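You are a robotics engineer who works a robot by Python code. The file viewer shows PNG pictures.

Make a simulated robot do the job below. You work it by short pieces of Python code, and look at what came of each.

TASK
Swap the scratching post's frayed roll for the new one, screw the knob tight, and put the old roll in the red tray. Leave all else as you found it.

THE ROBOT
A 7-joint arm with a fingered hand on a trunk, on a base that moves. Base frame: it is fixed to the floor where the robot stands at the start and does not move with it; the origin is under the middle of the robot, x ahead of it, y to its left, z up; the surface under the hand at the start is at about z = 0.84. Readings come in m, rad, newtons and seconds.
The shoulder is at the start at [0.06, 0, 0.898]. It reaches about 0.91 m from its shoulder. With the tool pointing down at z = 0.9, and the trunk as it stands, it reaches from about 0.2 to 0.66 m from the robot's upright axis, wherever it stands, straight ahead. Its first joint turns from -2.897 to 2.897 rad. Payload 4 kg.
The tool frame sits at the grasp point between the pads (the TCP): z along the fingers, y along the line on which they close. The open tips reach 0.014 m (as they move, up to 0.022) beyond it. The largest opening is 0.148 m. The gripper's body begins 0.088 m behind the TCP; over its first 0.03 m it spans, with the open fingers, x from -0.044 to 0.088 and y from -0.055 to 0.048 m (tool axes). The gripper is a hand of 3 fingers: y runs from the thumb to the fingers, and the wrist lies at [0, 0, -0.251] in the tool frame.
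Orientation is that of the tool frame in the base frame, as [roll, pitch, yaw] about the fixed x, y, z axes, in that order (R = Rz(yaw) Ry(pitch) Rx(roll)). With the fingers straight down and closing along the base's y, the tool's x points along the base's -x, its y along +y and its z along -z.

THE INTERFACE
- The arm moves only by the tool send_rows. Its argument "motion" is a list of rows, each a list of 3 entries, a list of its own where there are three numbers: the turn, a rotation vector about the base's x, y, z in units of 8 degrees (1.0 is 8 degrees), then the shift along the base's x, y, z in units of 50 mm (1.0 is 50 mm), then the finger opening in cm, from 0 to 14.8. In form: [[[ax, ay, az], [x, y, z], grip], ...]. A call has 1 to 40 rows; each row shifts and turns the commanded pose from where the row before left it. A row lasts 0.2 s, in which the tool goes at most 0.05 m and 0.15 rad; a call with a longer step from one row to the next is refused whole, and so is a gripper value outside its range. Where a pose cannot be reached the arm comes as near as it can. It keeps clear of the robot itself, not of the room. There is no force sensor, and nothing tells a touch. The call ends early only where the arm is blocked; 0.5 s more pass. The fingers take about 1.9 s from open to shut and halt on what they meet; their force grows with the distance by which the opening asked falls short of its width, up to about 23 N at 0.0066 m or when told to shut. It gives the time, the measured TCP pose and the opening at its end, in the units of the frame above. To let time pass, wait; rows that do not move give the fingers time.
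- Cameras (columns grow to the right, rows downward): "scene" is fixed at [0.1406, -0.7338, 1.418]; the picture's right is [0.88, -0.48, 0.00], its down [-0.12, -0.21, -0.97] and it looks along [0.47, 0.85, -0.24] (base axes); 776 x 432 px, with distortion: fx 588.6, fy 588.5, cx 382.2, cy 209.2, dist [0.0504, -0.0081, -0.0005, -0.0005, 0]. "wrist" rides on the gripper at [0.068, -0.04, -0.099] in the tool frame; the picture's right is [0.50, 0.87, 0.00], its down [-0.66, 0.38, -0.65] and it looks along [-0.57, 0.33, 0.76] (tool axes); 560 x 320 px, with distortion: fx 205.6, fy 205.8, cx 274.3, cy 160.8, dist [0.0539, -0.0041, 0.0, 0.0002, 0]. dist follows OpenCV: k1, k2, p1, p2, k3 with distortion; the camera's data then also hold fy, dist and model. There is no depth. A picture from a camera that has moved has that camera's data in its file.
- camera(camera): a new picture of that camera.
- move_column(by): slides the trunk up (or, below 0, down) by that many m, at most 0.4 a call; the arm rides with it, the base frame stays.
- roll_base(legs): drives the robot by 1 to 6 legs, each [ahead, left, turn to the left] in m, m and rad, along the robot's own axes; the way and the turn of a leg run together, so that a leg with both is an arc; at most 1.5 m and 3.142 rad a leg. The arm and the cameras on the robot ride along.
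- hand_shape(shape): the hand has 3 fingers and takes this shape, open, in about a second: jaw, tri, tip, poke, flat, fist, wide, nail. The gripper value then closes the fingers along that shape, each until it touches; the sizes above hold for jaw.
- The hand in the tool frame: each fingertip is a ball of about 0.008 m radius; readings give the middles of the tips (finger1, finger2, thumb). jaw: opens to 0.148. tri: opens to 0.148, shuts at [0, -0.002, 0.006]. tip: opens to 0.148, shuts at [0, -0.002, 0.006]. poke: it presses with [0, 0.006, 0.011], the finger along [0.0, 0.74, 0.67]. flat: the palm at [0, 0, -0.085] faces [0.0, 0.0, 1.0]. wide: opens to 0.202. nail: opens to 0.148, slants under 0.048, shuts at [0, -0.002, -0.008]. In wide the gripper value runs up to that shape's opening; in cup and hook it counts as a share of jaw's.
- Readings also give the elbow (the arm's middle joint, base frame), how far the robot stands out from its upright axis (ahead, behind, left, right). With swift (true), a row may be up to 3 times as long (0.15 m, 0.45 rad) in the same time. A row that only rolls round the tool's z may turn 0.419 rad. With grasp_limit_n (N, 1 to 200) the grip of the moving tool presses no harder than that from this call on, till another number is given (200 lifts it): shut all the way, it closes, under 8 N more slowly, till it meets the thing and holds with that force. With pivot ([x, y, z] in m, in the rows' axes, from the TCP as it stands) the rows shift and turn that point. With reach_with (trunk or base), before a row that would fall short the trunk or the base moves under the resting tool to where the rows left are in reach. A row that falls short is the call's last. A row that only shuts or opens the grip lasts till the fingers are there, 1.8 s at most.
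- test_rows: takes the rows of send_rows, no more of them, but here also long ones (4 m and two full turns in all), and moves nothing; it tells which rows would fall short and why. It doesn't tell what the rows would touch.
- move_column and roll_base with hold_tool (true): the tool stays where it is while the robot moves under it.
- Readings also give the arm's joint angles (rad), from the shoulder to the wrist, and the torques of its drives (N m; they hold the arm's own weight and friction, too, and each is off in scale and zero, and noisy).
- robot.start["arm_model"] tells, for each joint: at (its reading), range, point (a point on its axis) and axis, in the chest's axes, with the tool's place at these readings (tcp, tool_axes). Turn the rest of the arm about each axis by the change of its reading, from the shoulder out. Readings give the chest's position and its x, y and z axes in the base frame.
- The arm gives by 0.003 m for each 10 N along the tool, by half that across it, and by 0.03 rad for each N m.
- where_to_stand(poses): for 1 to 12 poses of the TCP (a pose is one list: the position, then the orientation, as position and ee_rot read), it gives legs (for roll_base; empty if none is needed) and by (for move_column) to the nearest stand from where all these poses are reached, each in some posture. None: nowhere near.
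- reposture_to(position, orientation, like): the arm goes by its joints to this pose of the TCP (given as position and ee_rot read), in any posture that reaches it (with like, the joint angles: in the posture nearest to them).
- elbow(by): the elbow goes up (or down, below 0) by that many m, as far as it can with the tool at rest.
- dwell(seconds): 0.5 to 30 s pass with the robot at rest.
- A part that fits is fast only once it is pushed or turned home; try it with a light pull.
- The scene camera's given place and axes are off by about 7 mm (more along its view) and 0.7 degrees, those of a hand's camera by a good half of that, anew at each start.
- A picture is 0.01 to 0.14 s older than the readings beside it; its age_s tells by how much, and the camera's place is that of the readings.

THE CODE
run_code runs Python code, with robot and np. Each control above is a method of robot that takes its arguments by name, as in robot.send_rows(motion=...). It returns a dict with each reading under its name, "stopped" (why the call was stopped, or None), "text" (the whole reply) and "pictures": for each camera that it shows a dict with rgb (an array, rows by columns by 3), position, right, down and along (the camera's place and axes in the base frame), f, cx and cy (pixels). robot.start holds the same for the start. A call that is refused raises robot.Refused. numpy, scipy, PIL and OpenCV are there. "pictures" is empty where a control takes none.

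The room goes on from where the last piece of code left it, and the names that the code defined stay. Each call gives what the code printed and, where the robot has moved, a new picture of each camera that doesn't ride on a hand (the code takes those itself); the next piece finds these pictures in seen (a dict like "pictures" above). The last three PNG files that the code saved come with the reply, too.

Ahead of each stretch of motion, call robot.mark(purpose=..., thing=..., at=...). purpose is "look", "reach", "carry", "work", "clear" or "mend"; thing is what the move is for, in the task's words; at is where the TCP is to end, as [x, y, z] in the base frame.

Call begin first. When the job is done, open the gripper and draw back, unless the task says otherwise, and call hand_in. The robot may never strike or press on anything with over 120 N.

Request:
begin()

```text
The code runs in /workdir/runs/start0.
time_s: 0.0
position: [0.4372, -0.0188, 1.136]
ee_rot: [3.14, -0.001, 3.14]
width: 0.1479
shape: jaw
fingertips: [[0.0709, 0.0415, 0.0049], [-0.0709, 0.0406, 0.006], [-0.0003, -0.0819, 0.0052]]
joint angles: [-0.052, 0.187, -0.138, 0.965, 0.028, 1.991, -1.644]
joint torques: [-1.13, -8.97, 0.48, -7.76, 0.05, -0.22, -0.12]
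elbow: [0.1585, -0.0004, 1.2246]
trunk travel left (down, up): [-0.333, 0.257]
robot x, y, heading: [0.0, -0.0026, -0.0]
stands out: [0.52, 0.285, 0.331, 0.261]
chest position: [0.0003, -0.0003, 0.8974]
chest axes: [[1.0, 0.0, 0.0], [0.0, 1.0, -0.0001], [0.0, 0.0001, 1.0]]
at 0 s; pictures: scene
```

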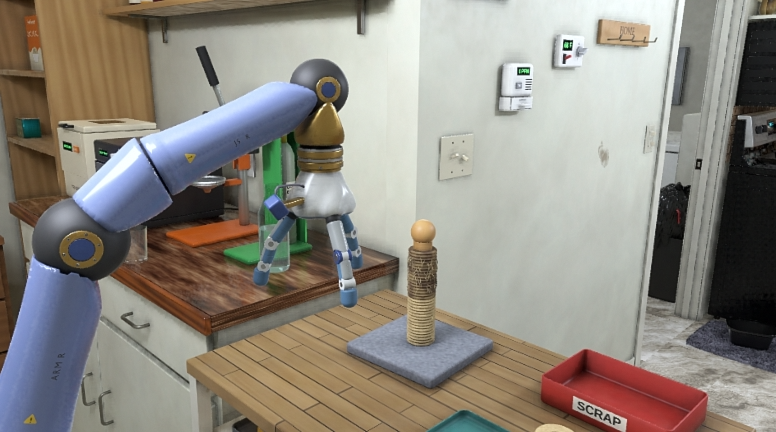

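```python
from PIL import Image
import cv2, json
s=robot.start
print({k:v for k,v in s.items() if k not in('pictures',)})
p=s['pictures']['scene']; print({k:v for k,v in p.items() if k!='rgb'})
def save(p,name,scale=2,crop=None):
    im=Image.fromarray(np.asarray(p['rgb']).astype(np.uint8))
    if crop: im=im.crop(crop)
    im=im.resize((int(im.width*scale),int(im.height*scale)),Image.LANCZOS); im.save(name)
r=robot.camera(camera='wrist'); w0=r['pictures']['wrist']; print({k:v for k,v in w0.items() if k!='rgb'})
save(w0,'w0.png',3)
r=robot.camera(camera='scene'); s0=r['pictures']['scene']
save(s0,'s0.png',4,(330,200,730,432))
```

```text
{'stopped': None, 'text': 'time_s: 0.0\nposition: [0.4372, -0.0188, 1.136]\nee_rot: [3.14, -0.001, 3.14]\nwidth: 0.1479\nshape: jaw\nfingertips: [[0.0709, 0.0415, 0.0049], [-0.0709, 0.0406, 0.006], [-0.0003, -0.0819, 0.0052]]\njoint angles: [-0.052, 0.187, -0.138, 0.965, 0.028, 1.991, -1.644]\njoint torques: [-1.13, -8.97, 0.48, -7.76, 0.05, -0.22, -0.12]\nelbow: [0.1585, -0.0004, 1.2246]\ntrunk travel left (down, up): [-0.333, 0.257]\nrobot x, y, heading: [0.0, -0.0026, -0.0]\nstands out: [0.52, 0.285, 0.331, 0.261]\nchest position: [0.0003, -0.0003, 0.8974]\nchest axes: [[1.0, 0.0, 0.0], [0.0, 1.0, -0.0001], [0.0, 0.0001, 1.0]]', 'time_s': 0.0, 'position': [0.4372, -0.0188, 1.136], 'ee_rot': [3.14, -0.001, 3.14], 'width': 0.1479, 'shape': 'jaw', 'fingertips': [[0.0709, 0.0415, 0.0049], [-0.0709, 0.0406, 0.006], [-0.0003, -0.0819, 0.0052]], 'joint angles': [-0.052, 0.187, -0.138, 0.965, 0.028, 1.991, -1.644], 'joint torques': [-1.13, -8.97, 0.48, -7.76, 0.05, -0.22, -0.12], 'elbow': [0.1585, -0.0004, 1.2246], 'trunk travel left (down, up)': [-0.333, 0.257], 'robot x, y, heading': [0.0, -0.0026, -0.0], 'stands out': [0.52, 0.285, 0.331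, 0.261], 'chest position': [0.0003, -0.0003, 0.8974], 'chest axes': [[1.0, 0.0, 0.0], [0.0, 1.0, -0.0001], [0.0, 0.0001, 1.0]], 'arm_model': {'at': [-0.05166, 0.18588, -0.13806, 0.96534, 0.02793, 1.99212, -1.64358], 'range': [[-2.86234, 2.86234], [-1.46608, 2.05949], [-2.56563, 2.56563], [0.03491, 2.56563], [-2.86234, 2.86234], [-2.00713, 2.00713], [-3.00197, 3.00197]], 'point': [[0.06, 0.0, -0.1617], [0.06, -0.0001, 0.0002], [0.0786, 0.0009, 0.0994], [0.1578, -0.0001, 0.3243], [0.2372, -0.0048, 0.3999], [0.4374, -0.0194, 0.4899], [0.4374, -0.0194, 0.4199]], 'axis': [[0.0, 0.0001, -1.0], [-0.0516, 0.9987, 0.0001], [0.1845, 0.0095, 0.9828], [0.084, 0.9961, -0.0254], [0.9102, -0.0664, 0.4089], [0.0727, 0.9974, 0.0001], [-0.0001, 0.0001, -1.0]], 'slides': [False, False, False, False, False, False, False], 'tcp': [0.4374, -0.0194, 0.2392], 'tool_axes': [[-1.0, 0.0, 0.0001], [0.0, 1.0, 0.0001], [-0.0001, 0.0001, -1.0]]}}
{'position': array([ 0.1406, -0.7338,  1.418 ]), 'right': array([ 0.8756, -0.4831,  0.    ]), 'down': array([-0.1157, -0.2098, -0.9709]), 'along': array([ 0.469 ,  0.8501, -0.2396]), 'f': 588.6, 'cx': 382.2, 'cy': 209.2, 'fy': 588.5, 'dist': array([ 0.0504, -0.0081, -0.0005, -0.0005,  0.    ]), 'model': 'radial', 'age_s': 0.014}
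{'position': array([ 0.3687, -0.0568,  1.2338]), 'right': array([-5.007e-01,  8.656e-01, -4.000e-04]), 'down': array([0.6548, 0.379 , 0.654 ]), 'along': array([ 0.5662,  0.3272, -0.7565]), 'f': 205.6, 'cx': 274.3, 'cy': 160.8, 'fy': 205.8, 'dist': array([ 0.0539, -0.0041,  0.    ,  0.0002,  0.    ]), 'model': 'radial', 'age_s': 0.042}
at 0 s; pictures: w0.png, s0.png
```

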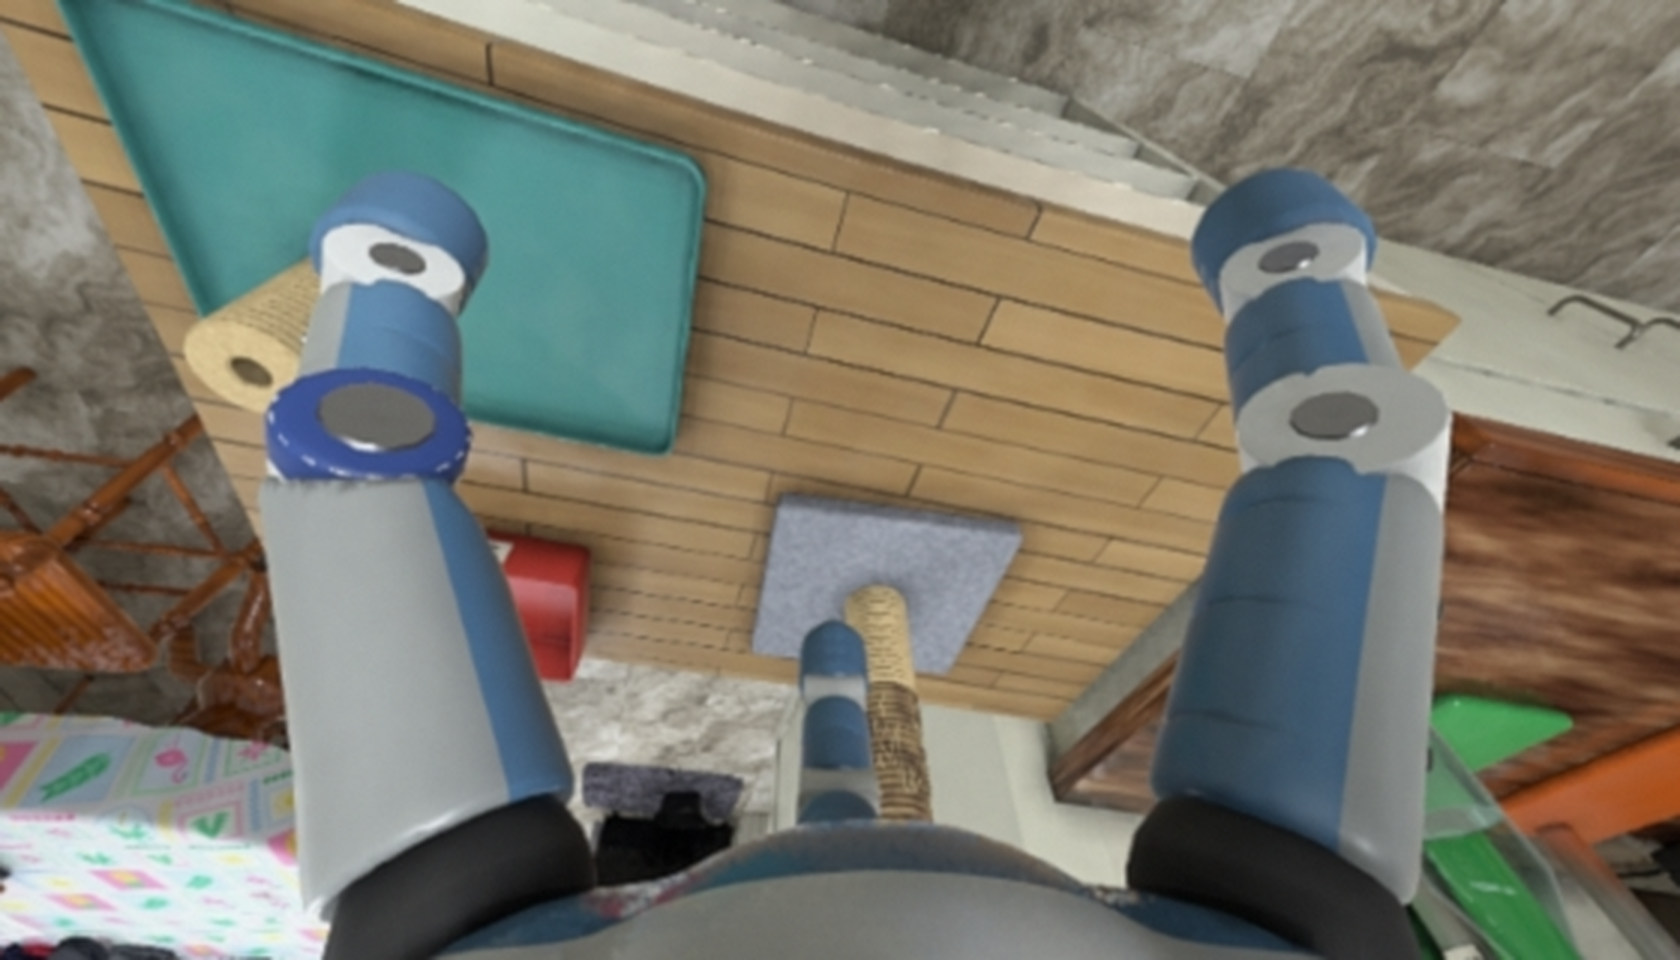

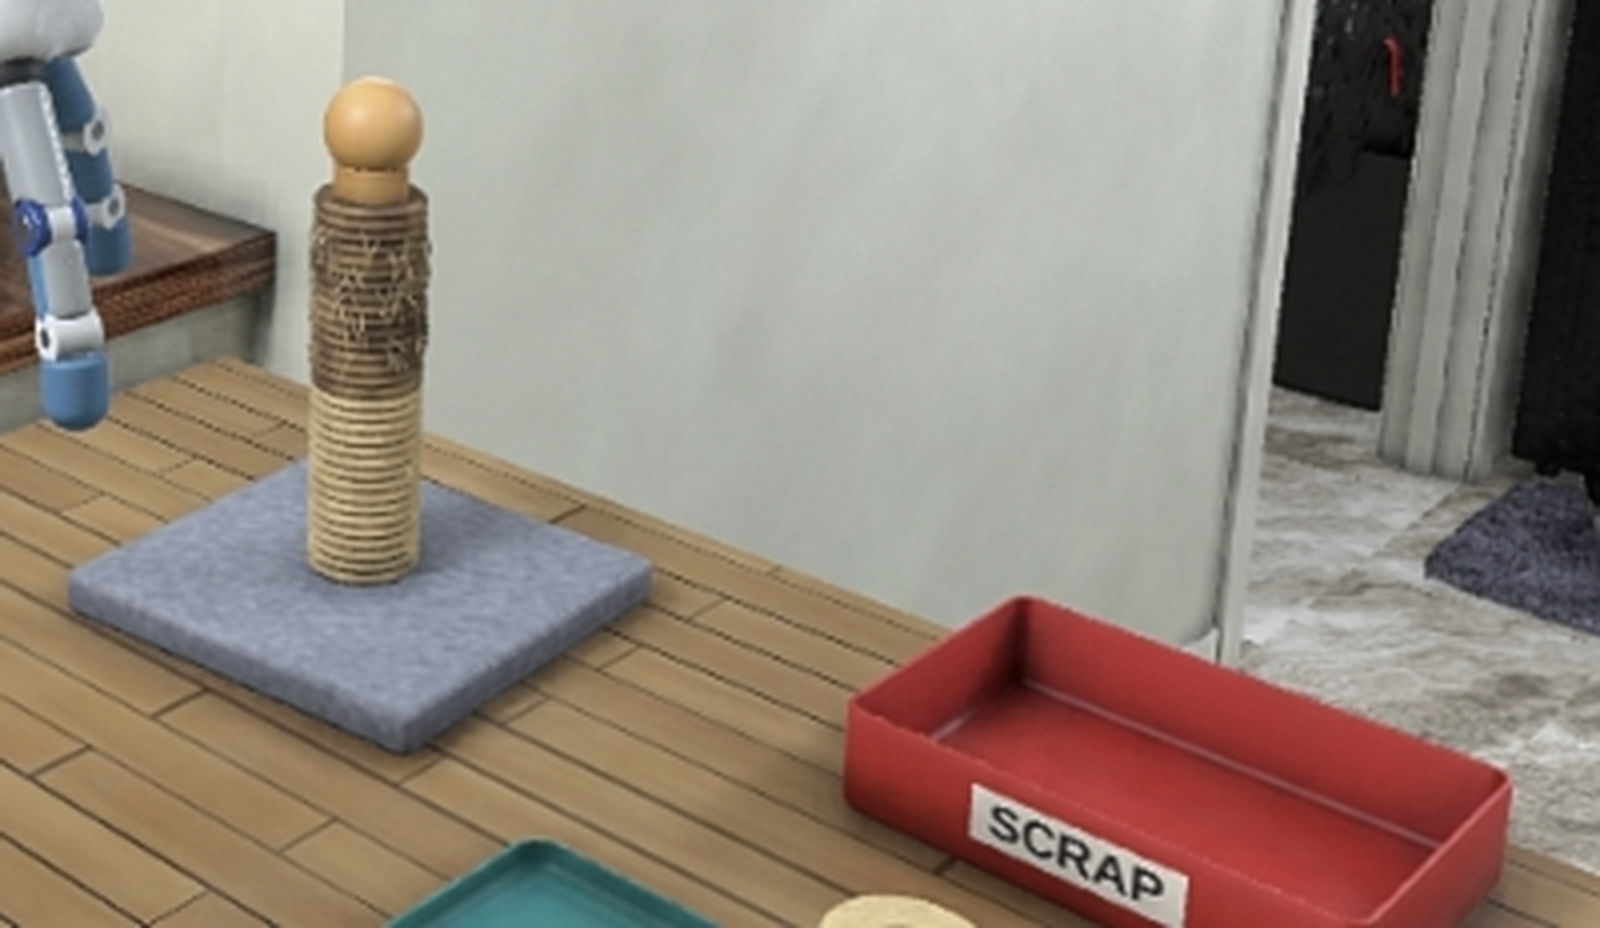

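```python
from scipy.spatial.transform import Rotation as Rot
def K(p): return np.array([[p['f'],0,p['cx']],[0,p.get('fy',p['f']),p['cy']],[0,0,1.]])
def Rc(p): return np.array([p['right'],p['down'],p['along']],float).T
def ray(p,u,v):
    n=cv2.undistortPoints(np.array([[[u,v]]],float),K(p),np.array(p['dist'],float))[0,0]
    d=Rc(p)@np.array([n[0],n[1],1]); return np.array(p['position'],float),d/np.linalg.norm(d)
def onz(p,u,v,z):
    o,d=ray(p,u,v); return o+d*(z-o[2])/d[2]
def proj(p,X):
    X=np.atleast_2d(np.array(X,float)); c=(X-np.array(p['position']))@Rc(p)
    return cv2.projectPoints(c,np.zeros(3),np.zeros(3),K(p),np.array(p['dist'],float))[0][:,0]
def tri(*obs):
    A=np.zeros((3,3));b=np.zeros(3);rs=[]
    for p,u,v in obs:
        o,d=ray(p,u,v);M=np.eye(3)-np.outer(d,d);A+=M;b+=M@o;rs.append((o,M))
    X=np.linalg.solve(A,b); return X,[float(np.linalg.norm(M@(X-o))) for o,M in rs]
def S(u,v): return (s0,330+(u+.5)/4-.5,200+(v+.5)/4-.5)
def W(u,v): return (w0,(u+.5)/3-.5,(v+.5)/3-.5)
np.set_printoptions(precision=4,suppress=True)
print('plate corner near-right',tri(S(403,718),W(781,497)))
print('plate corner near-left',tri(S(70,578),W(1020,530)))
print('plate corner far-right',tri(S(651,567),W(753,652)))
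print('teal corner',tri(S(528,841),W(668,452)))
print('table corner',tri((s0,187,361),W(1460,318)))
print('red corner near-left',tri(S(850,703),W(588,550)))
print('red corner far-left',tri(S(1022,598),W(575,678)))
print('roll top',tri(S(898,930),W(250,371)))
print('fingers',proj(s0,np.array(s['position'])+np.array(s['fingertips'])*[-1,1,-1]))
save(s0,'a.png',10,(390,205,455,355))
save(w0,'b.png',8,(40,60,180,180))
save(s0,'c.png',8,(230,220,380,320))
```

```text
plate corner near-right (array([0.692 , 0.0863, 0.8491]), [0.0033326599477146467, 0.003332659947714705])
plate corner near-left (array([0.6165, 0.2821, 0.8531]), [0.0016104287433788105, 0.001610428743378983])
plate corner far-right (array([0.9068, 0.1659, 0.8431]), [0.0018287686458637938, 0.0018287686458636665])
teal corner (array([ 0.6938, -0.0124,  0.8437]), [0.0004251728025976829, 0.00042517280259784596])
table corner (array([0.3262, 0.4234, 0.825 ]), [0.002418991034832231, 0.0024189910348321854])
red corner near-left (array([ 0.8393, -0.0359,  0.865 ]), [0.017070401369167248, 0.017070401369167324])
red corner far-left (array([1.0076, 0.0093, 0.8695]), [0.00018536961639606947, 0.00018536961639590557])
roll top (array([ 0.678 , -0.2324,  0.9373]), [0.002086460798342001, 0.0020864607983420596])
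fingers [[261.0217 276.8298]
 [353.3776 261.5489]
 [345.9568 297.3608]]
at 0 s; pictures: a.png, b.png, c.png
```

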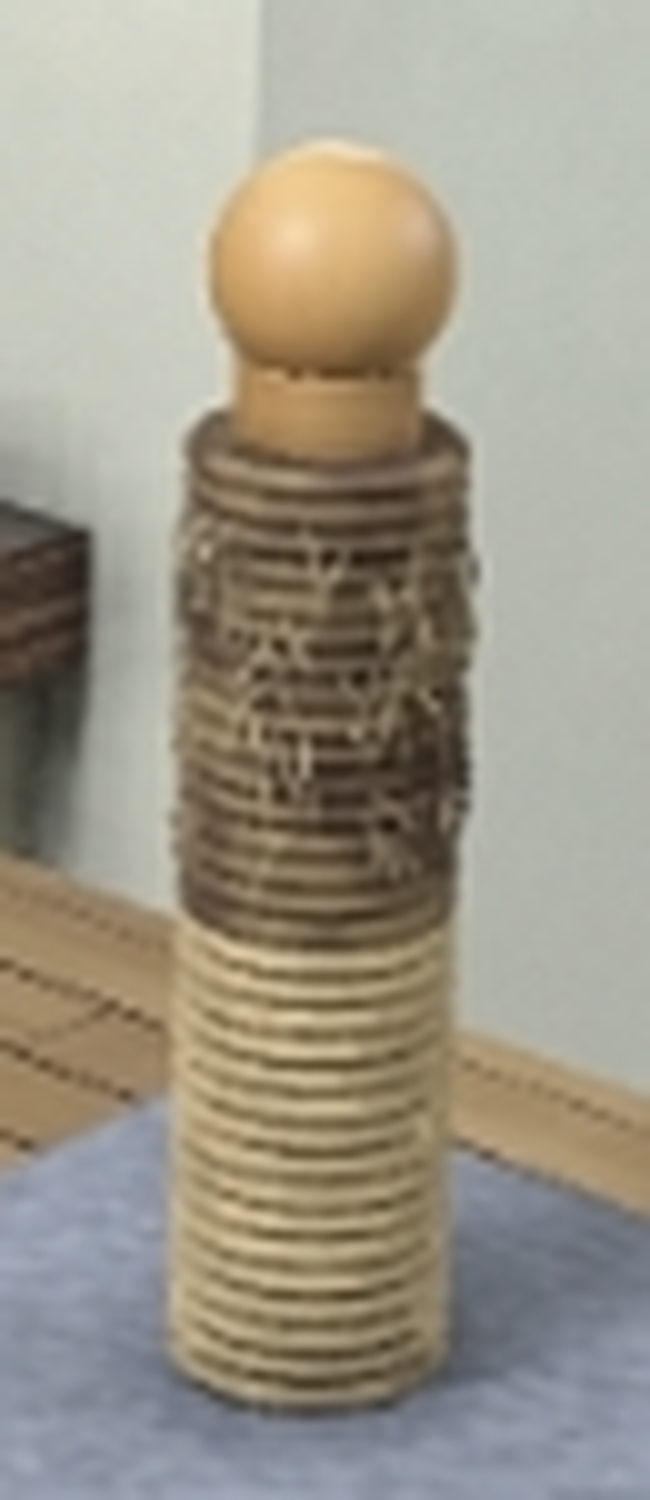

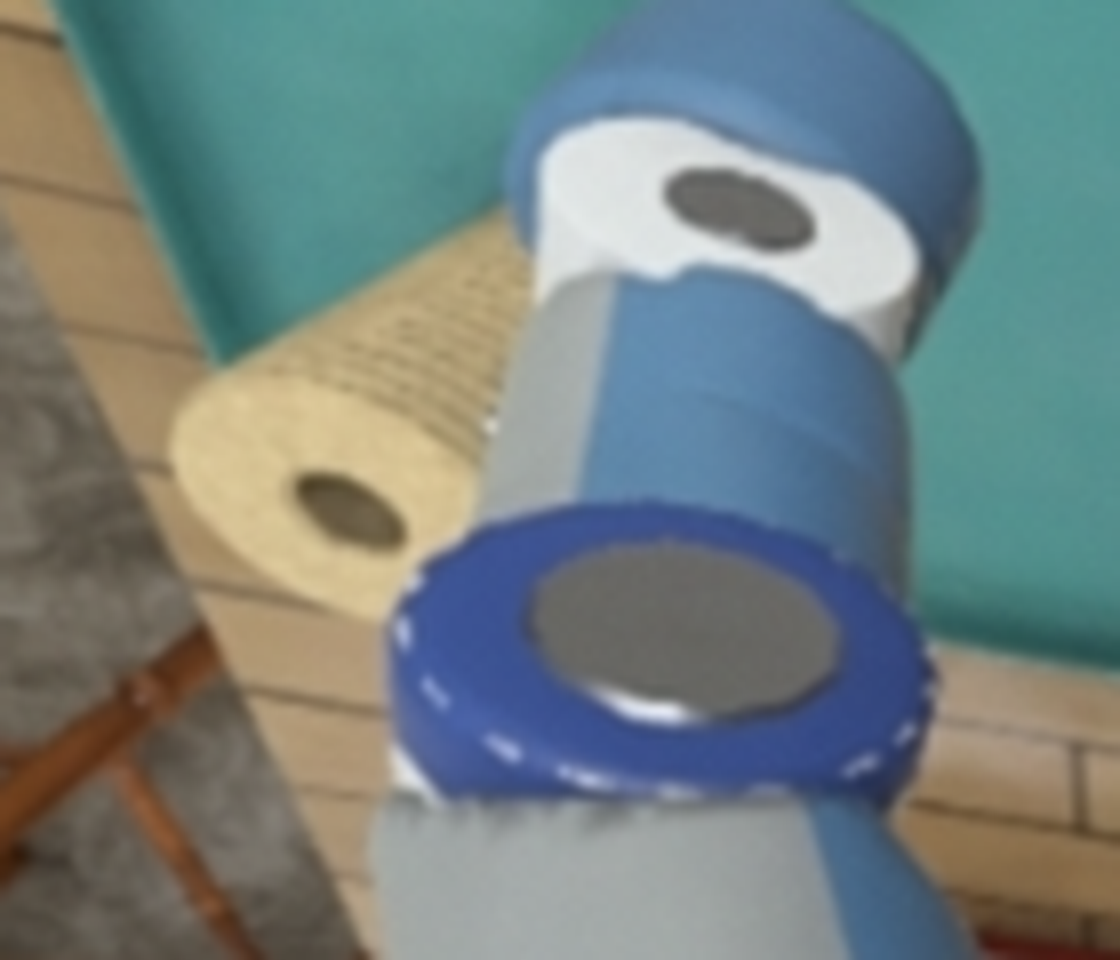

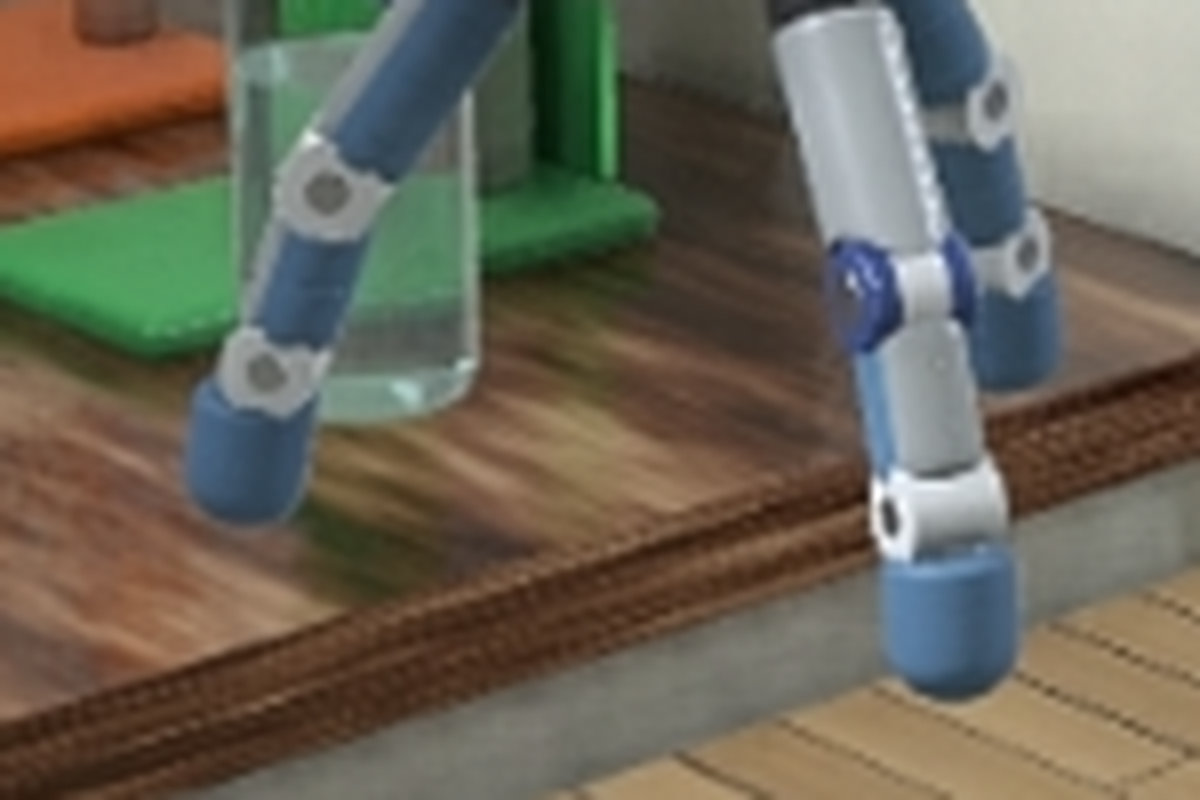

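```python
def A(u,v): return (s0,390+(u+.5)/10-.5,205+(v+.5)/10-.5)
def atxy(ob,xy):
    o,d=ray(*ob); t=((np.array(xy)-o[:2])@d[:2])/(d[:2]@d[:2]); return o+t*d
print('base',tri(A(310,1350),W(875,612)))
print('mid',tri(A(318,900),W(888,700)))
for n,uv in dict(ball=(334,265),balltop=(334,142),rolltop=(328,440),mid=(318,900),base=(310,1350)).items():
    print(n,atxy(A(*uv),(0.762,0.224)))
for uv in [(1460,318),(1200,240),(900,150),(600,60),(400,0)]: print('near edge',onz(*W(*uv),0.83))
for uv in [(0,35),(100,245),(180,380),(260,560)]: print('right edge',onz(*W(*uv),0.83))
for uv in [(1050,720),(780,682),(590,658)]: print('far edge',onz(*W(*uv),0.83))
for uv in [(60,0),(700,160),(668,452),(200,315)]: print('teal',onz(*W(*uv),0.845))
for uv in [(850,703),(1022,598),(1508,772),(1370,925)]: print('red',onz(*S(*uv),0.875))
print(onz(*S(850,800),0.83),onz(*S(403,753),0.83))
for uv in [(400,0),(800,125),(1200,240),(1190,190),(1140,150),(1070,100),(840,25)]: print('under',[onz(*W(*uv),z) for z in (0.0,0.4,0.7)])
save(s0,'a.png',3,(80,230,420,432))
save(w0,'b.png',6,(120,0,500,120))
```

```text
base (array([0.7718, 0.2364, 0.8501]), [0.0037219335909188683, 0.0037219335909186987])
mid (array([0.7722, 0.2411, 0.947 ]), [0.0003702713710419798, 0.0003702713710416855])
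ball [0.7624 0.2237 1.0917]
balltop [0.7621 0.2239 1.1173]
rolltop [0.7619 0.224  1.0548]
mid [0.7615 0.2243 0.9554]
base [0.7614 0.2244 0.8545]
near edge [0.3286 0.4152 0.83  ]
near edge [0.3756 0.222  0.83  ]
near edge [0.4262 0.0276 0.83  ]
near edge [ 0.4725 -0.135   0.83  ]
near edge [ 0.5003 -0.2265  0.83  ]
right edge [ 0.6206 -0.3913  0.83  ]
right edge [ 0.7268 -0.3677  0.83  ]
right edge [ 0.8191 -0.3356  0.83  ]
right edge [ 1.0147 -0.2884  0.83  ]
far edge [0.87   0.5637 0.83  ]
far edge [0.9671 0.2288 0.83  ]
far edge [1.0285 0.0197 0.83  ]
teal [ 0.5793 -0.3529  0.845 ]
teal [ 0.4852 -0.0708  0.845 ]
teal [ 0.6933 -0.0125  0.845 ]
teal [ 0.7376 -0.3112  0.845 ]
red [ 0.8543 -0.0329  0.875 ]
red [0.9993 0.0022 0.875 ]
red [ 1.0584 -0.2041  0.875 ]
red [ 0.911  -0.2463  0.875 ]
[ 0.8529 -0.0379  0.83  ] [0.6981 0.0904 0.83  ]
under [array([ 0.7708, -0.5753,  0.    ]), array([ 0.6405, -0.4072,  0.4   ]), array([ 0.5427, -0.2811,  0.7   ])]
under [array([0.5998, 0.0283, 0.    ]), array([0.5249, 0.0007, 0.4   ]), array([ 0.4687, -0.02  ,  0.7   ])]
under [array([0.3897, 0.7949, 0.    ]), array([0.3829, 0.5188, 0.4   ]), array([0.3778, 0.3117, 0.7   ])]
under [array([0.3393, 0.7023, 0.    ]), array([0.3488, 0.4562, 0.4   ]), array([0.356 , 0.2716, 0.7   ])]
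under [array([0.3377, 0.5707, 0.    ]), array([0.3477, 0.3673, 0.4   ]), array([0.3553, 0.2147, 0.7   ])]
under [array([0.3427, 0.4082, 0.    ]), array([0.3511, 0.2575, 0.4   ]), array([0.3575, 0.1444, 0.7   ])]
under [array([0.4492, 0.0186, 0.    ]), array([ 0.4231, -0.0058,  0.4   ]), array([ 0.4035, -0.0242,  0.7   ])]
at 0 s; pictures: a.png
```

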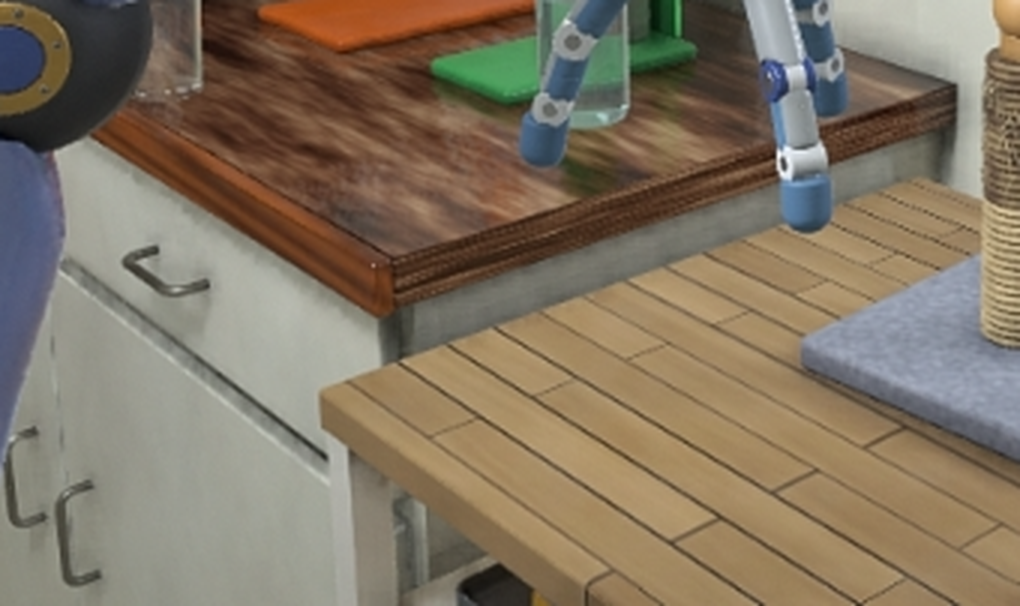

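```python
P=[0.767,0.232]
for name,poses in dict(
  knob=[[P[0],P[1],1.09,np.pi,0,np.pi],[P[0],P[1],1.15,np.pi,0,np.pi]],
  roll=[[P[0],P[1],1.02,np.pi,0,np.pi],[P[0],P[1],1.18,np.pi,0,np.pi]],
  red=[[0.92,-0.09,0.92,np.pi,0,np.pi],[0.92,-0.09,1.0,np.pi,0,np.pi]],
  new=[[0.678,-0.232,0.92,np.pi,0,np.pi],[0.678,-0.232,1.0,np.pi,0,np.pi]]).items():
    try:
        r=robot.where_to_stand(poses=poses); print(name,r['text'])
    except Exception as e: print(name,e)
print([m for m in dir(robot) if not m.startswith('_')])
save(w0,'b.png',4,(120,0,500,120))
```

```text
knob legs: None
by: None
roll legs: None
by: None
red legs: [[0.825, -0.6, 0.0]]
by: 0.2
new legs: [[0.15, -0.075, 0.0]]
by: 0.2
['Refused', 'start']
at 0 s; pictures: scene, b.png
```

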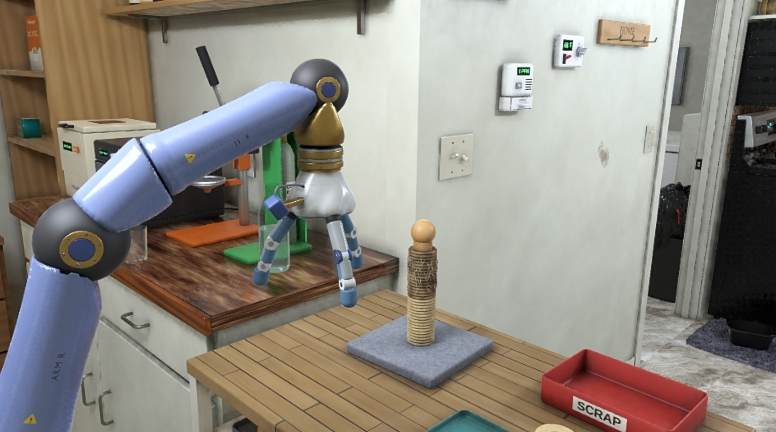

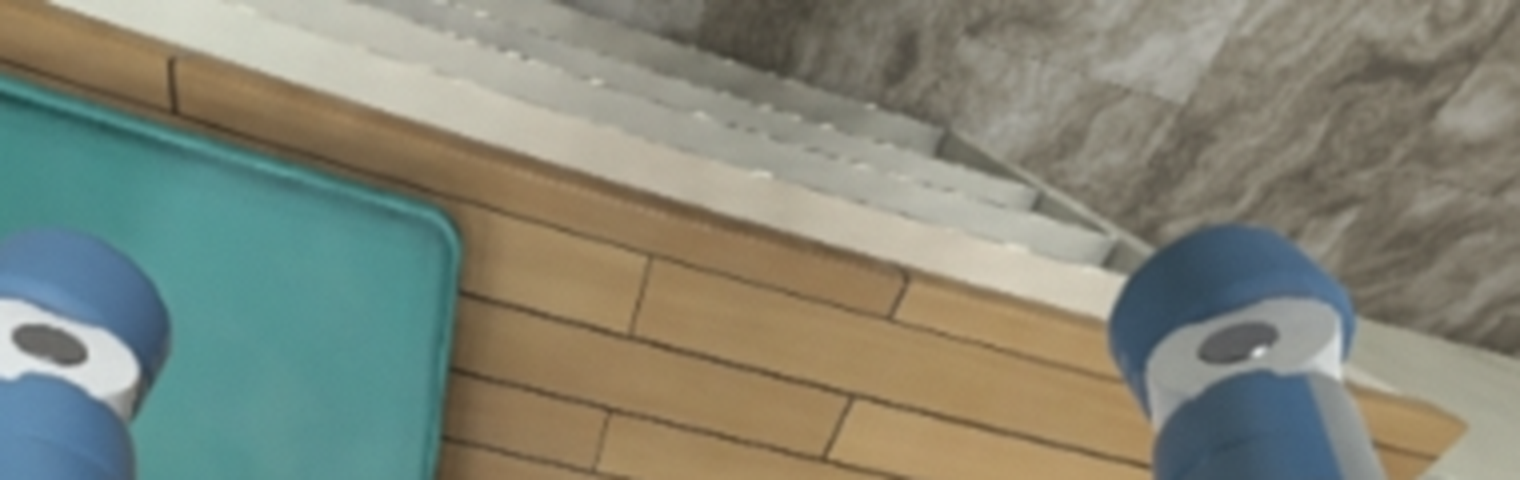

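```python
n_=np.array([0.966,0.258]); t_=np.array([-0.258,0.966])
for pos,pitch in [((0.767,0.232,1.09),0),((0.74,0.225,1.09),0),((0.72,0.22,1.09),0),((0.70,0.215,1.09),0),((0.68,0.21,1.09),0),((0.767,0.232,1.0),0),((0.767,0.232,0.9),0),((0.8,0.232,0.9),0),((0.8,0.0,0.9),0),((0.85,0.0,0.9),0),((0.767,0.232,1.09),0.2),((0.767,0.232,1.09),0.4),((0.767,0.232,1.09),0.8)]:
    R=Rot.from_euler('z',0.29)*Rot.from_euler('y',-pitch)*Rot.from_euler('xyz',[np.pi,0,np.pi])
    r=robot.where_to_stand(poses=[list(pos)+list(R.as_euler('xyz'))])
    print(pos,pitch,r['text'].replace('\n',' '), (np.array(r['legs'][0][:2])@n_ if r.get('legs') else None))
am=s['arm_model']
def fk(q,full=False):
    T=np.eye(4);pts=[]
    for i in range(7):
        a=np.array(am['axis'][i]);a/=np.linalg.norm(a);p=np.array(am['point'][i])
        pts.append(T[:3,:3]@p+T[:3,3])
        R=Rot.from_rotvec(a*(q[i]-am['at'][i])).as_matrix();M=np.eye(4);M[:3,:3]=R;M[:3,3]=p-R@p;T=T@M
    pos=T[:3,:3]@np.array(am['tcp'])+T[:3,3];R=T[:3,:3]@np.array(am['tool_axes']).T
    return (pos,R,pts) if full else (pos,R)
for q4 in [0.035,0.1,0.2,0.3,0.4,0.5,0.6]:
    pts=fk([0,0,0,q4,0,0,0],True)[2]; print(q4,np.linalg.norm(pts[5]-pts[1]))
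```

```text
(0.767, 0.232, 1.09) 0 legs: [[0.15, 0.15, 0.0]] by: 0.2 0.1836
(0.74, 0.225, 1.09) 0 legs: [[0.15, 0.15, 0.0]] by: 0.2 0.1836
(0.72, 0.22, 1.09) 0 legs: [[0.15, 0.15, 0.0]] by: 0.2 0.1836
(0.7, 0.215, 1.09) 0 legs: [[0.15, 0.15, 0.0]] by: 0.2 0.1836
(0.68, 0.21, 1.09) 0 legs: [[0.15, 0.15, 0.0]] by: 0.2 0.1836
(0.767, 0.232, 1.0) 0 legs: [[0.15, 0.15, 0.0]] by: 0.2 0.1836
(0.767, 0.232, 0.9) 0 legs: [[0.15, 0.15, 0.0]] by: 0.2 0.1836
(0.8, 0.232, 0.9) 0 legs: [[0.15, 0.15, 0.0]] by: 0.2 0.1836
(0.8, 0.0, 0.9) 0 legs: [[0.225, -0.15, 0.0]] by: 0.2 0.17864999999999998
(0.85, 0.0, 0.9) 0 legs: [[0.225, -0.075, 0.0], [0.0, 0.0, 0.262]] by: 0.2 0.19799999999999998
(0.767, 0.232, 1.09) 0.2 legs: [[0.15, 0.15, 0.0]] by: 0.2 0.1836
(0.767, 0.232, 1.09) 0.4 legs: [[0.15, 0.075, 0.0]] by: 0.2 0.16425
(0.767, 0.232, 1.09) 0.8 legs: [[0.075, 0.0, 0.0]] by: 0.2 0.07245
0.035 0.6612173327474944
0.1 0.6628653708492916
0.2 0.6640339212278381
0.3 0.6635433693995693
0.4 0.6613949429042728
0.5 0.6575940179391893
0.6 0.6521501060958181
at 0 s; pictures: scene
```

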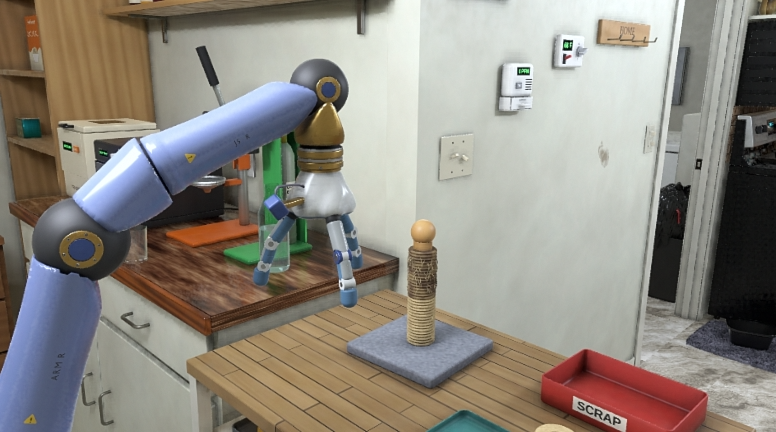

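```python
def show(r):
    print({k:r.get(k) for k in ['stopped','time_s','position','ee_rot','width','fingertips','joint angles','joint torques','robot x, y, heading','chest position','trunk travel left (down, up)']})
robot.mark(purpose='reach',thing='knob',at=[0.64,0.0,1.136])
r=robot.move_column(by=0.25,hold_tool=True); print(r['text'])
r=robot.roll_base(legs=[[0.198,-0.123,0.262]]); print(r['text'])
last=r
w1=robot.camera(camera='wrist')['pictures']['wrist']; save(w1,'w.png',3)
```

```text
time_s: 4.1
position: [0.4371, -0.0187, 1.1353]
ee_rot: [3.14, -0.002, 3.14]
width: 0.1479
shape: jaw
fingertips: [[0.0709, 0.0415, 0.0049], [-0.0709, 0.0406, 0.006], [-0.0003, -0.0819, 0.0052]]
joint angles: [-0.066, 0.089, -0.124, 1.881, 0.012, 1.173, -1.634]
joint torques: [-1.15, -8.62, 0.38, -9.46, 0.03, -0.12, -0.09]
elbow: [0.1236, 0.0007, 1.478]
trunk travel left (down, up): [-0.583, 0.007]
robot x, y, heading: [0.0, -0.0026, -0.0]
stands out: [0.52, 0.285, 0.331, 0.261]
chest position: [0.0004, -0.0011, 1.1443]
chest axes: [[1.0, 0.0, -0.0001], [0.0, 1.0, 0.0], [0.0001, 0.0, 1.0]]
time_s: 6.5
position: [0.6391, -0.0076, 1.1364]
ee_rot: [3.139, -0.002, -2.891]
width: 0.1479
shape: jaw
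fingertips: [[0.0709, 0.0415, 0.0049], [-0.0709, 0.0406, 0.006], [-0.0003, -0.0819, 0.0052]]
joint angles: [-0.066, 0.087, -0.126, 1.88, 0.012, 1.175, -1.634]
joint torques: [-1.17, -8.29, 0.6, -8.95, 0.04, -0.24, -0.14]
elbow: [0.3305, -0.0674, 1.4778]
trunk travel left (down, up): [-0.581, 0.009]
robot x, y, heading: [0.2119, -0.0999, 0.247]
stands out: [0.52, 0.309, 0.331, 0.323]
chest position: [0.2119, -0.0994, 1.146]
chest axes: [[0.9684, 0.2494, 0.0001], [-0.2494, 0.9684, 0.0], [-0.0001, 0.0, 1.0]]
at 6 s; pictures: scene, w.png
```

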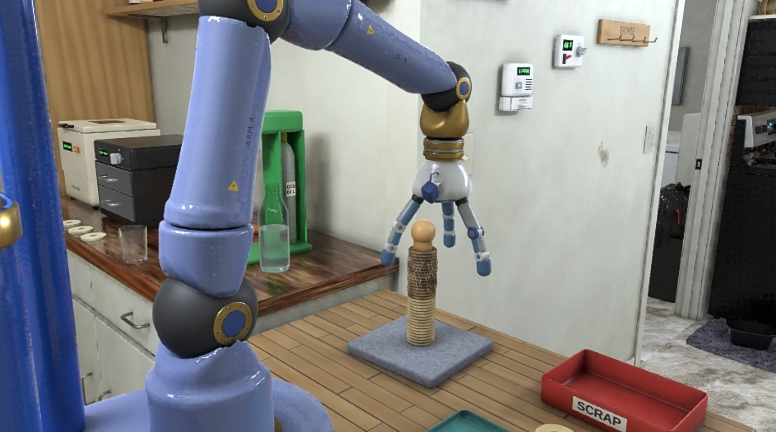

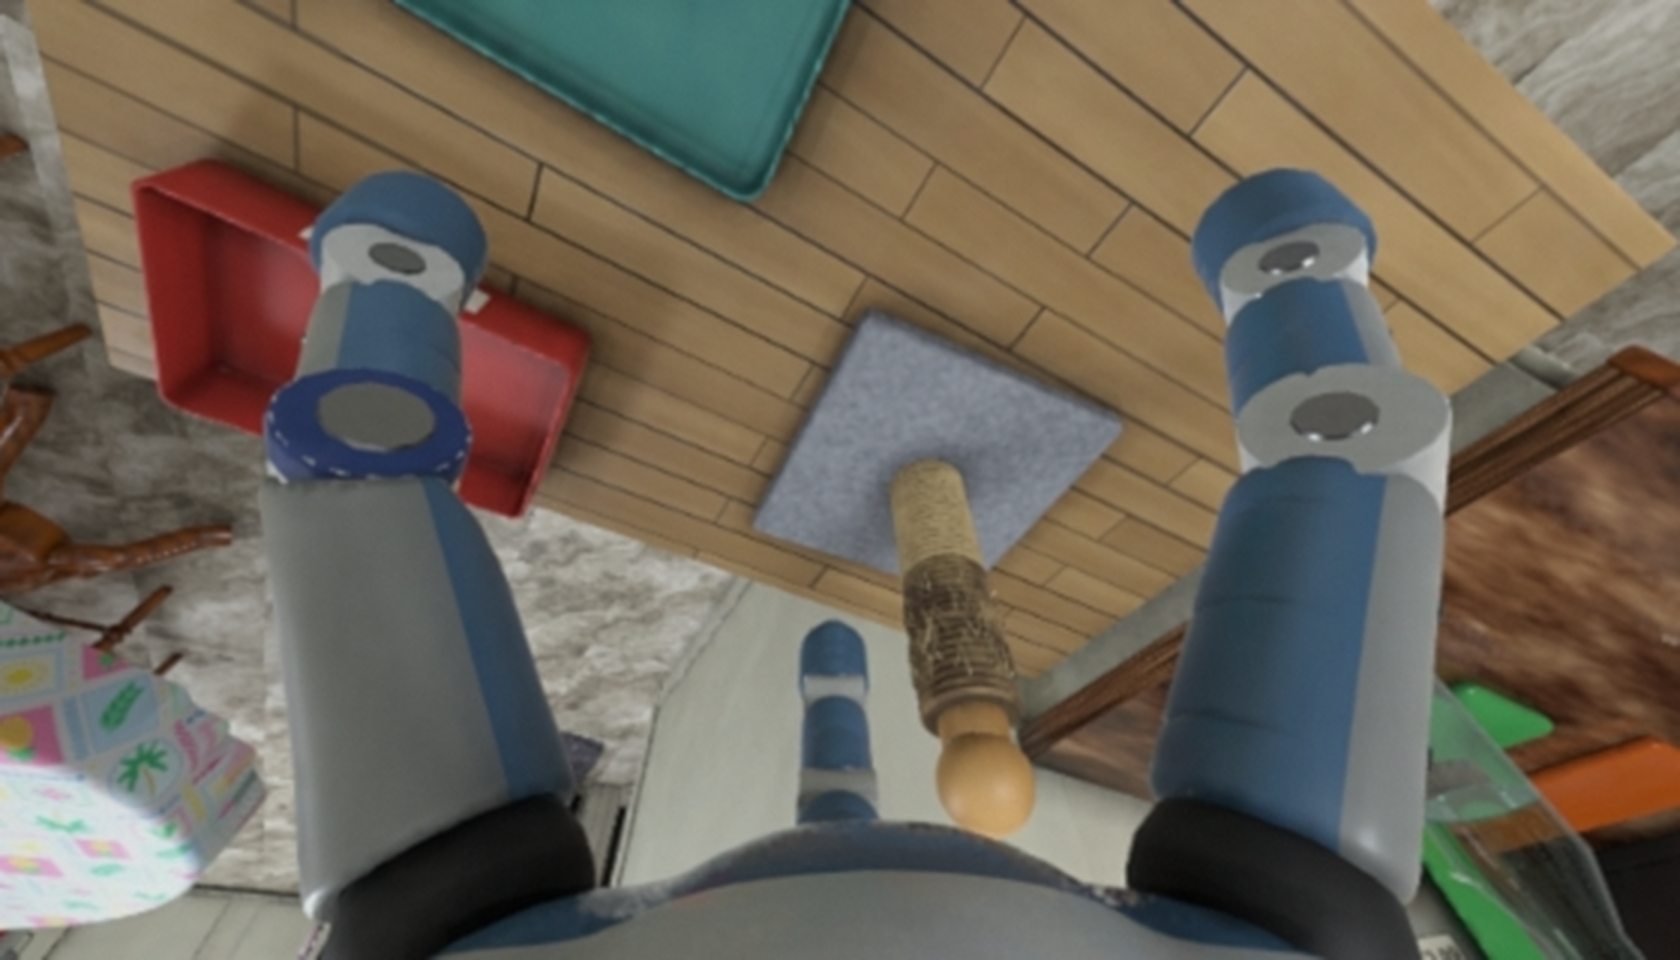

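```python
def V(p,u,v,sc=3,o=(0,0)): return (p,o[0]+(u+.5)/sc-.5,o[1]+(v+.5)/sc-.5)
print('plate nr',tri(V(w1,871,314),W(781,497)))
print('plate nl',tri(V(w1,1124,428),W(1020,530)))
print('plate fr',tri(V(w1,753,527),W(753,652)))
print('teal',tri(V(w1,752,200),W(668,452)))
print('red nl',tri(V(w1,590,338),W(588,550)))
print('red fl',tri(V(w1,520,517),W(575,678)))
print('red nr',tri(V(w1,133,187),S(1370,925)))
print('red fr',tri(V(w1,163,402),S(1508,772)))
print('ball',tri(V(w1,986,783),A(334,265)))
for uv in [(590,338),(520,517),(133,187),(163,402)]: print(onz(*V(w1,*uv),0.875))

def Rof(r): return Rot.from_euler('xyz',r['ee_rot'])
def down(yaw): return Rot.from_euler('xyz',[np.pi,0,yaw])
def rows_from(P,Rs,G):
    return [[list(map(float,(Rs[i]*Rs[i-1].inv()).as_rotvec()/np.radians(8))),list(map(float,(P[i]-P[i-1])/0.05)),float(G[i]*100)] for i in range(1,len(P))]
def smooth_path(way,n,ease=True):
    way=np.array(way,float)
    pts=way
    for _ in range(3):
        if len(pts)>2:
            q=[pts[0]]
            for a,b in zip(pts[:-1],pts[1:]): q+= [.75*a+.25*b,.25*a+.75*b]
            pts=np.array(q+[pts[-1]])
    d=np.r_[0,np.cumsum(np.linalg.norm(np.diff(pts,axis=0),axis=1))]
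    u=np.linspace(0,1,n+1)
    if ease: u=0.5*u+0.5*(3*u**2-2*u**3)
    if d[-1]<1e-9: return np.repeat(pts[:1],n+1,0)
    return np.array([np.interp(u*d[-1],d,pts[:,k]) for k in range(3)]).T
def plan(p0,R0,way,dyaw,g0,g1,n,Rend=None):
    P=smooth_path([p0]+list(way),n)
    u=np.linspace(0,1,n+1)
    Rs=[Rot.from_euler('z',dyaw*x)*R0 for x in u]
    if Rend is not None:
        e=(Rend*Rs[-1].inv()).as_rotvec(); Rs=[Rot.from_rotvec(e*x)*R for x,R in zip(u,Rs)]
    return rows_from(P,Rs,g0+(g1-g0)*u)
p0=np.array(last['position']);R0=Rof(last)
rows=plan(p0,R0,[[0.70,0.11,1.18],[0.767,0.232,1.16]],-4.0,0.148,0.10,28)
print(robot.test_rows(motion=rows)['text'])
```

```text
plate nr (array([0.6957, 0.0902, 0.8398]), [0.0007878443416315079, 0.0007878443416315722])
plate nl (array([0.6231, 0.2953, 0.8421]), [0.002765956766307488, 0.0027659567663075534])
plate fr (array([0.9032, 0.1629, 0.8472]), [0.0013235051472156464, 0.0013235051472157068])
teal (array([ 0.6966, -0.0127,  0.8409]), [0.0006453250055876913, 0.0006453250055876765])
red nl (array([ 0.8489, -0.0343,  0.8348]), [0.00034061397105208865, 0.00034061397105208106])
red fl (array([1.0076, 0.008 , 0.869 ]), [0.0013986497996884369, 0.0013986497996884063])
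red nr (array([ 0.9117, -0.2459,  0.8747]), [0.00015774843792335224, 0.00015774843792347738])
red fr (array([ 1.0555, -0.2062,  0.8776]), [0.0007548996659116034, 0.0007548996659117196])
ball (array([0.7532, 0.2125, 1.0962]), [0.0016931600620389944, 0.0016931600620389608])
[ 0.8222 -0.0376  0.875 ]
[1.0003 0.0054 0.875 ]
[ 0.9116 -0.2459  0.875 ]
[ 1.0602 -0.2076  0.875 ]
every row is in reach
fingertips at the last pose, as now bent (base frame): [[0.802, 0.157, 1.154], [0.685, 0.238, 1.154], [0.814, 0.298, 1.154]]
at 6 s; pictures: scene
```

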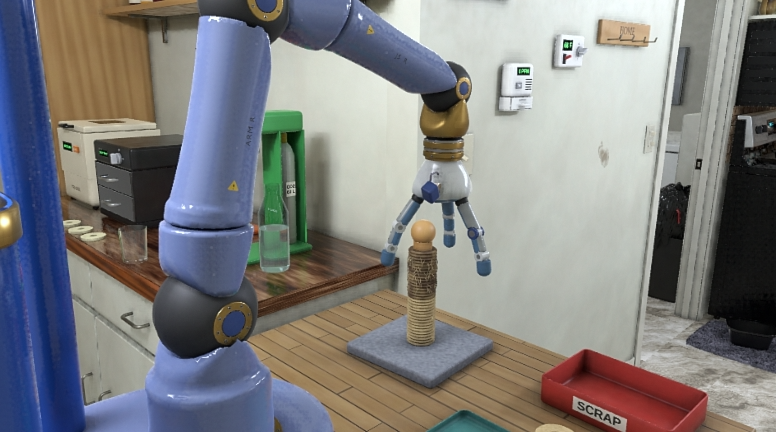

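```python
rows=plan(p0,R0,[[0.69,0.10,1.175],[0.757,0.22,1.15]],-4.0,0.148,0.10,28,Rend=down(last['ee_rot'][2]-4.0))
robot.mark(purpose='reach',thing='knob',at=[0.757,0.22,1.15])
last=robot.send_rows(motion=rows); show(last)
w2=robot.camera(camera='wrist')['pictures']['wrist']; save(w2,'w.png',3)
s2=robot.camera(camera='scene')['pictures']['scene']; save(s2,'a.png',6,(350,140,500,300))
```

```text
{'stopped': None, 'time_s': 12.6, 'position': [0.7575, 0.2184, 1.15], 'ee_rot': [-3.14, 0.005, -0.607], 'width': 0.0995, 'fingertips': [[0.0507, 0.0285, 0.0054], [-0.0499, 0.0289, 0.0059], [-0.0003, -0.0588, 0.0055]], 'joint angles': [-0.52, 0.759, -0.497, 0.883, 0.34, 1.564, 2.573], 'joint torques': [-1.3, -15.58, -1.07, -9.18, 0.1, -0.19, -0.12], 'robot x, y, heading': [0.2116, -0.0998, 0.247], 'chest position': [0.2117, -0.0991, 1.146], 'trunk travel left (down, up)': [-0.581, 0.009]}
at 13 s; pictures: scene, w.png, a.png
```

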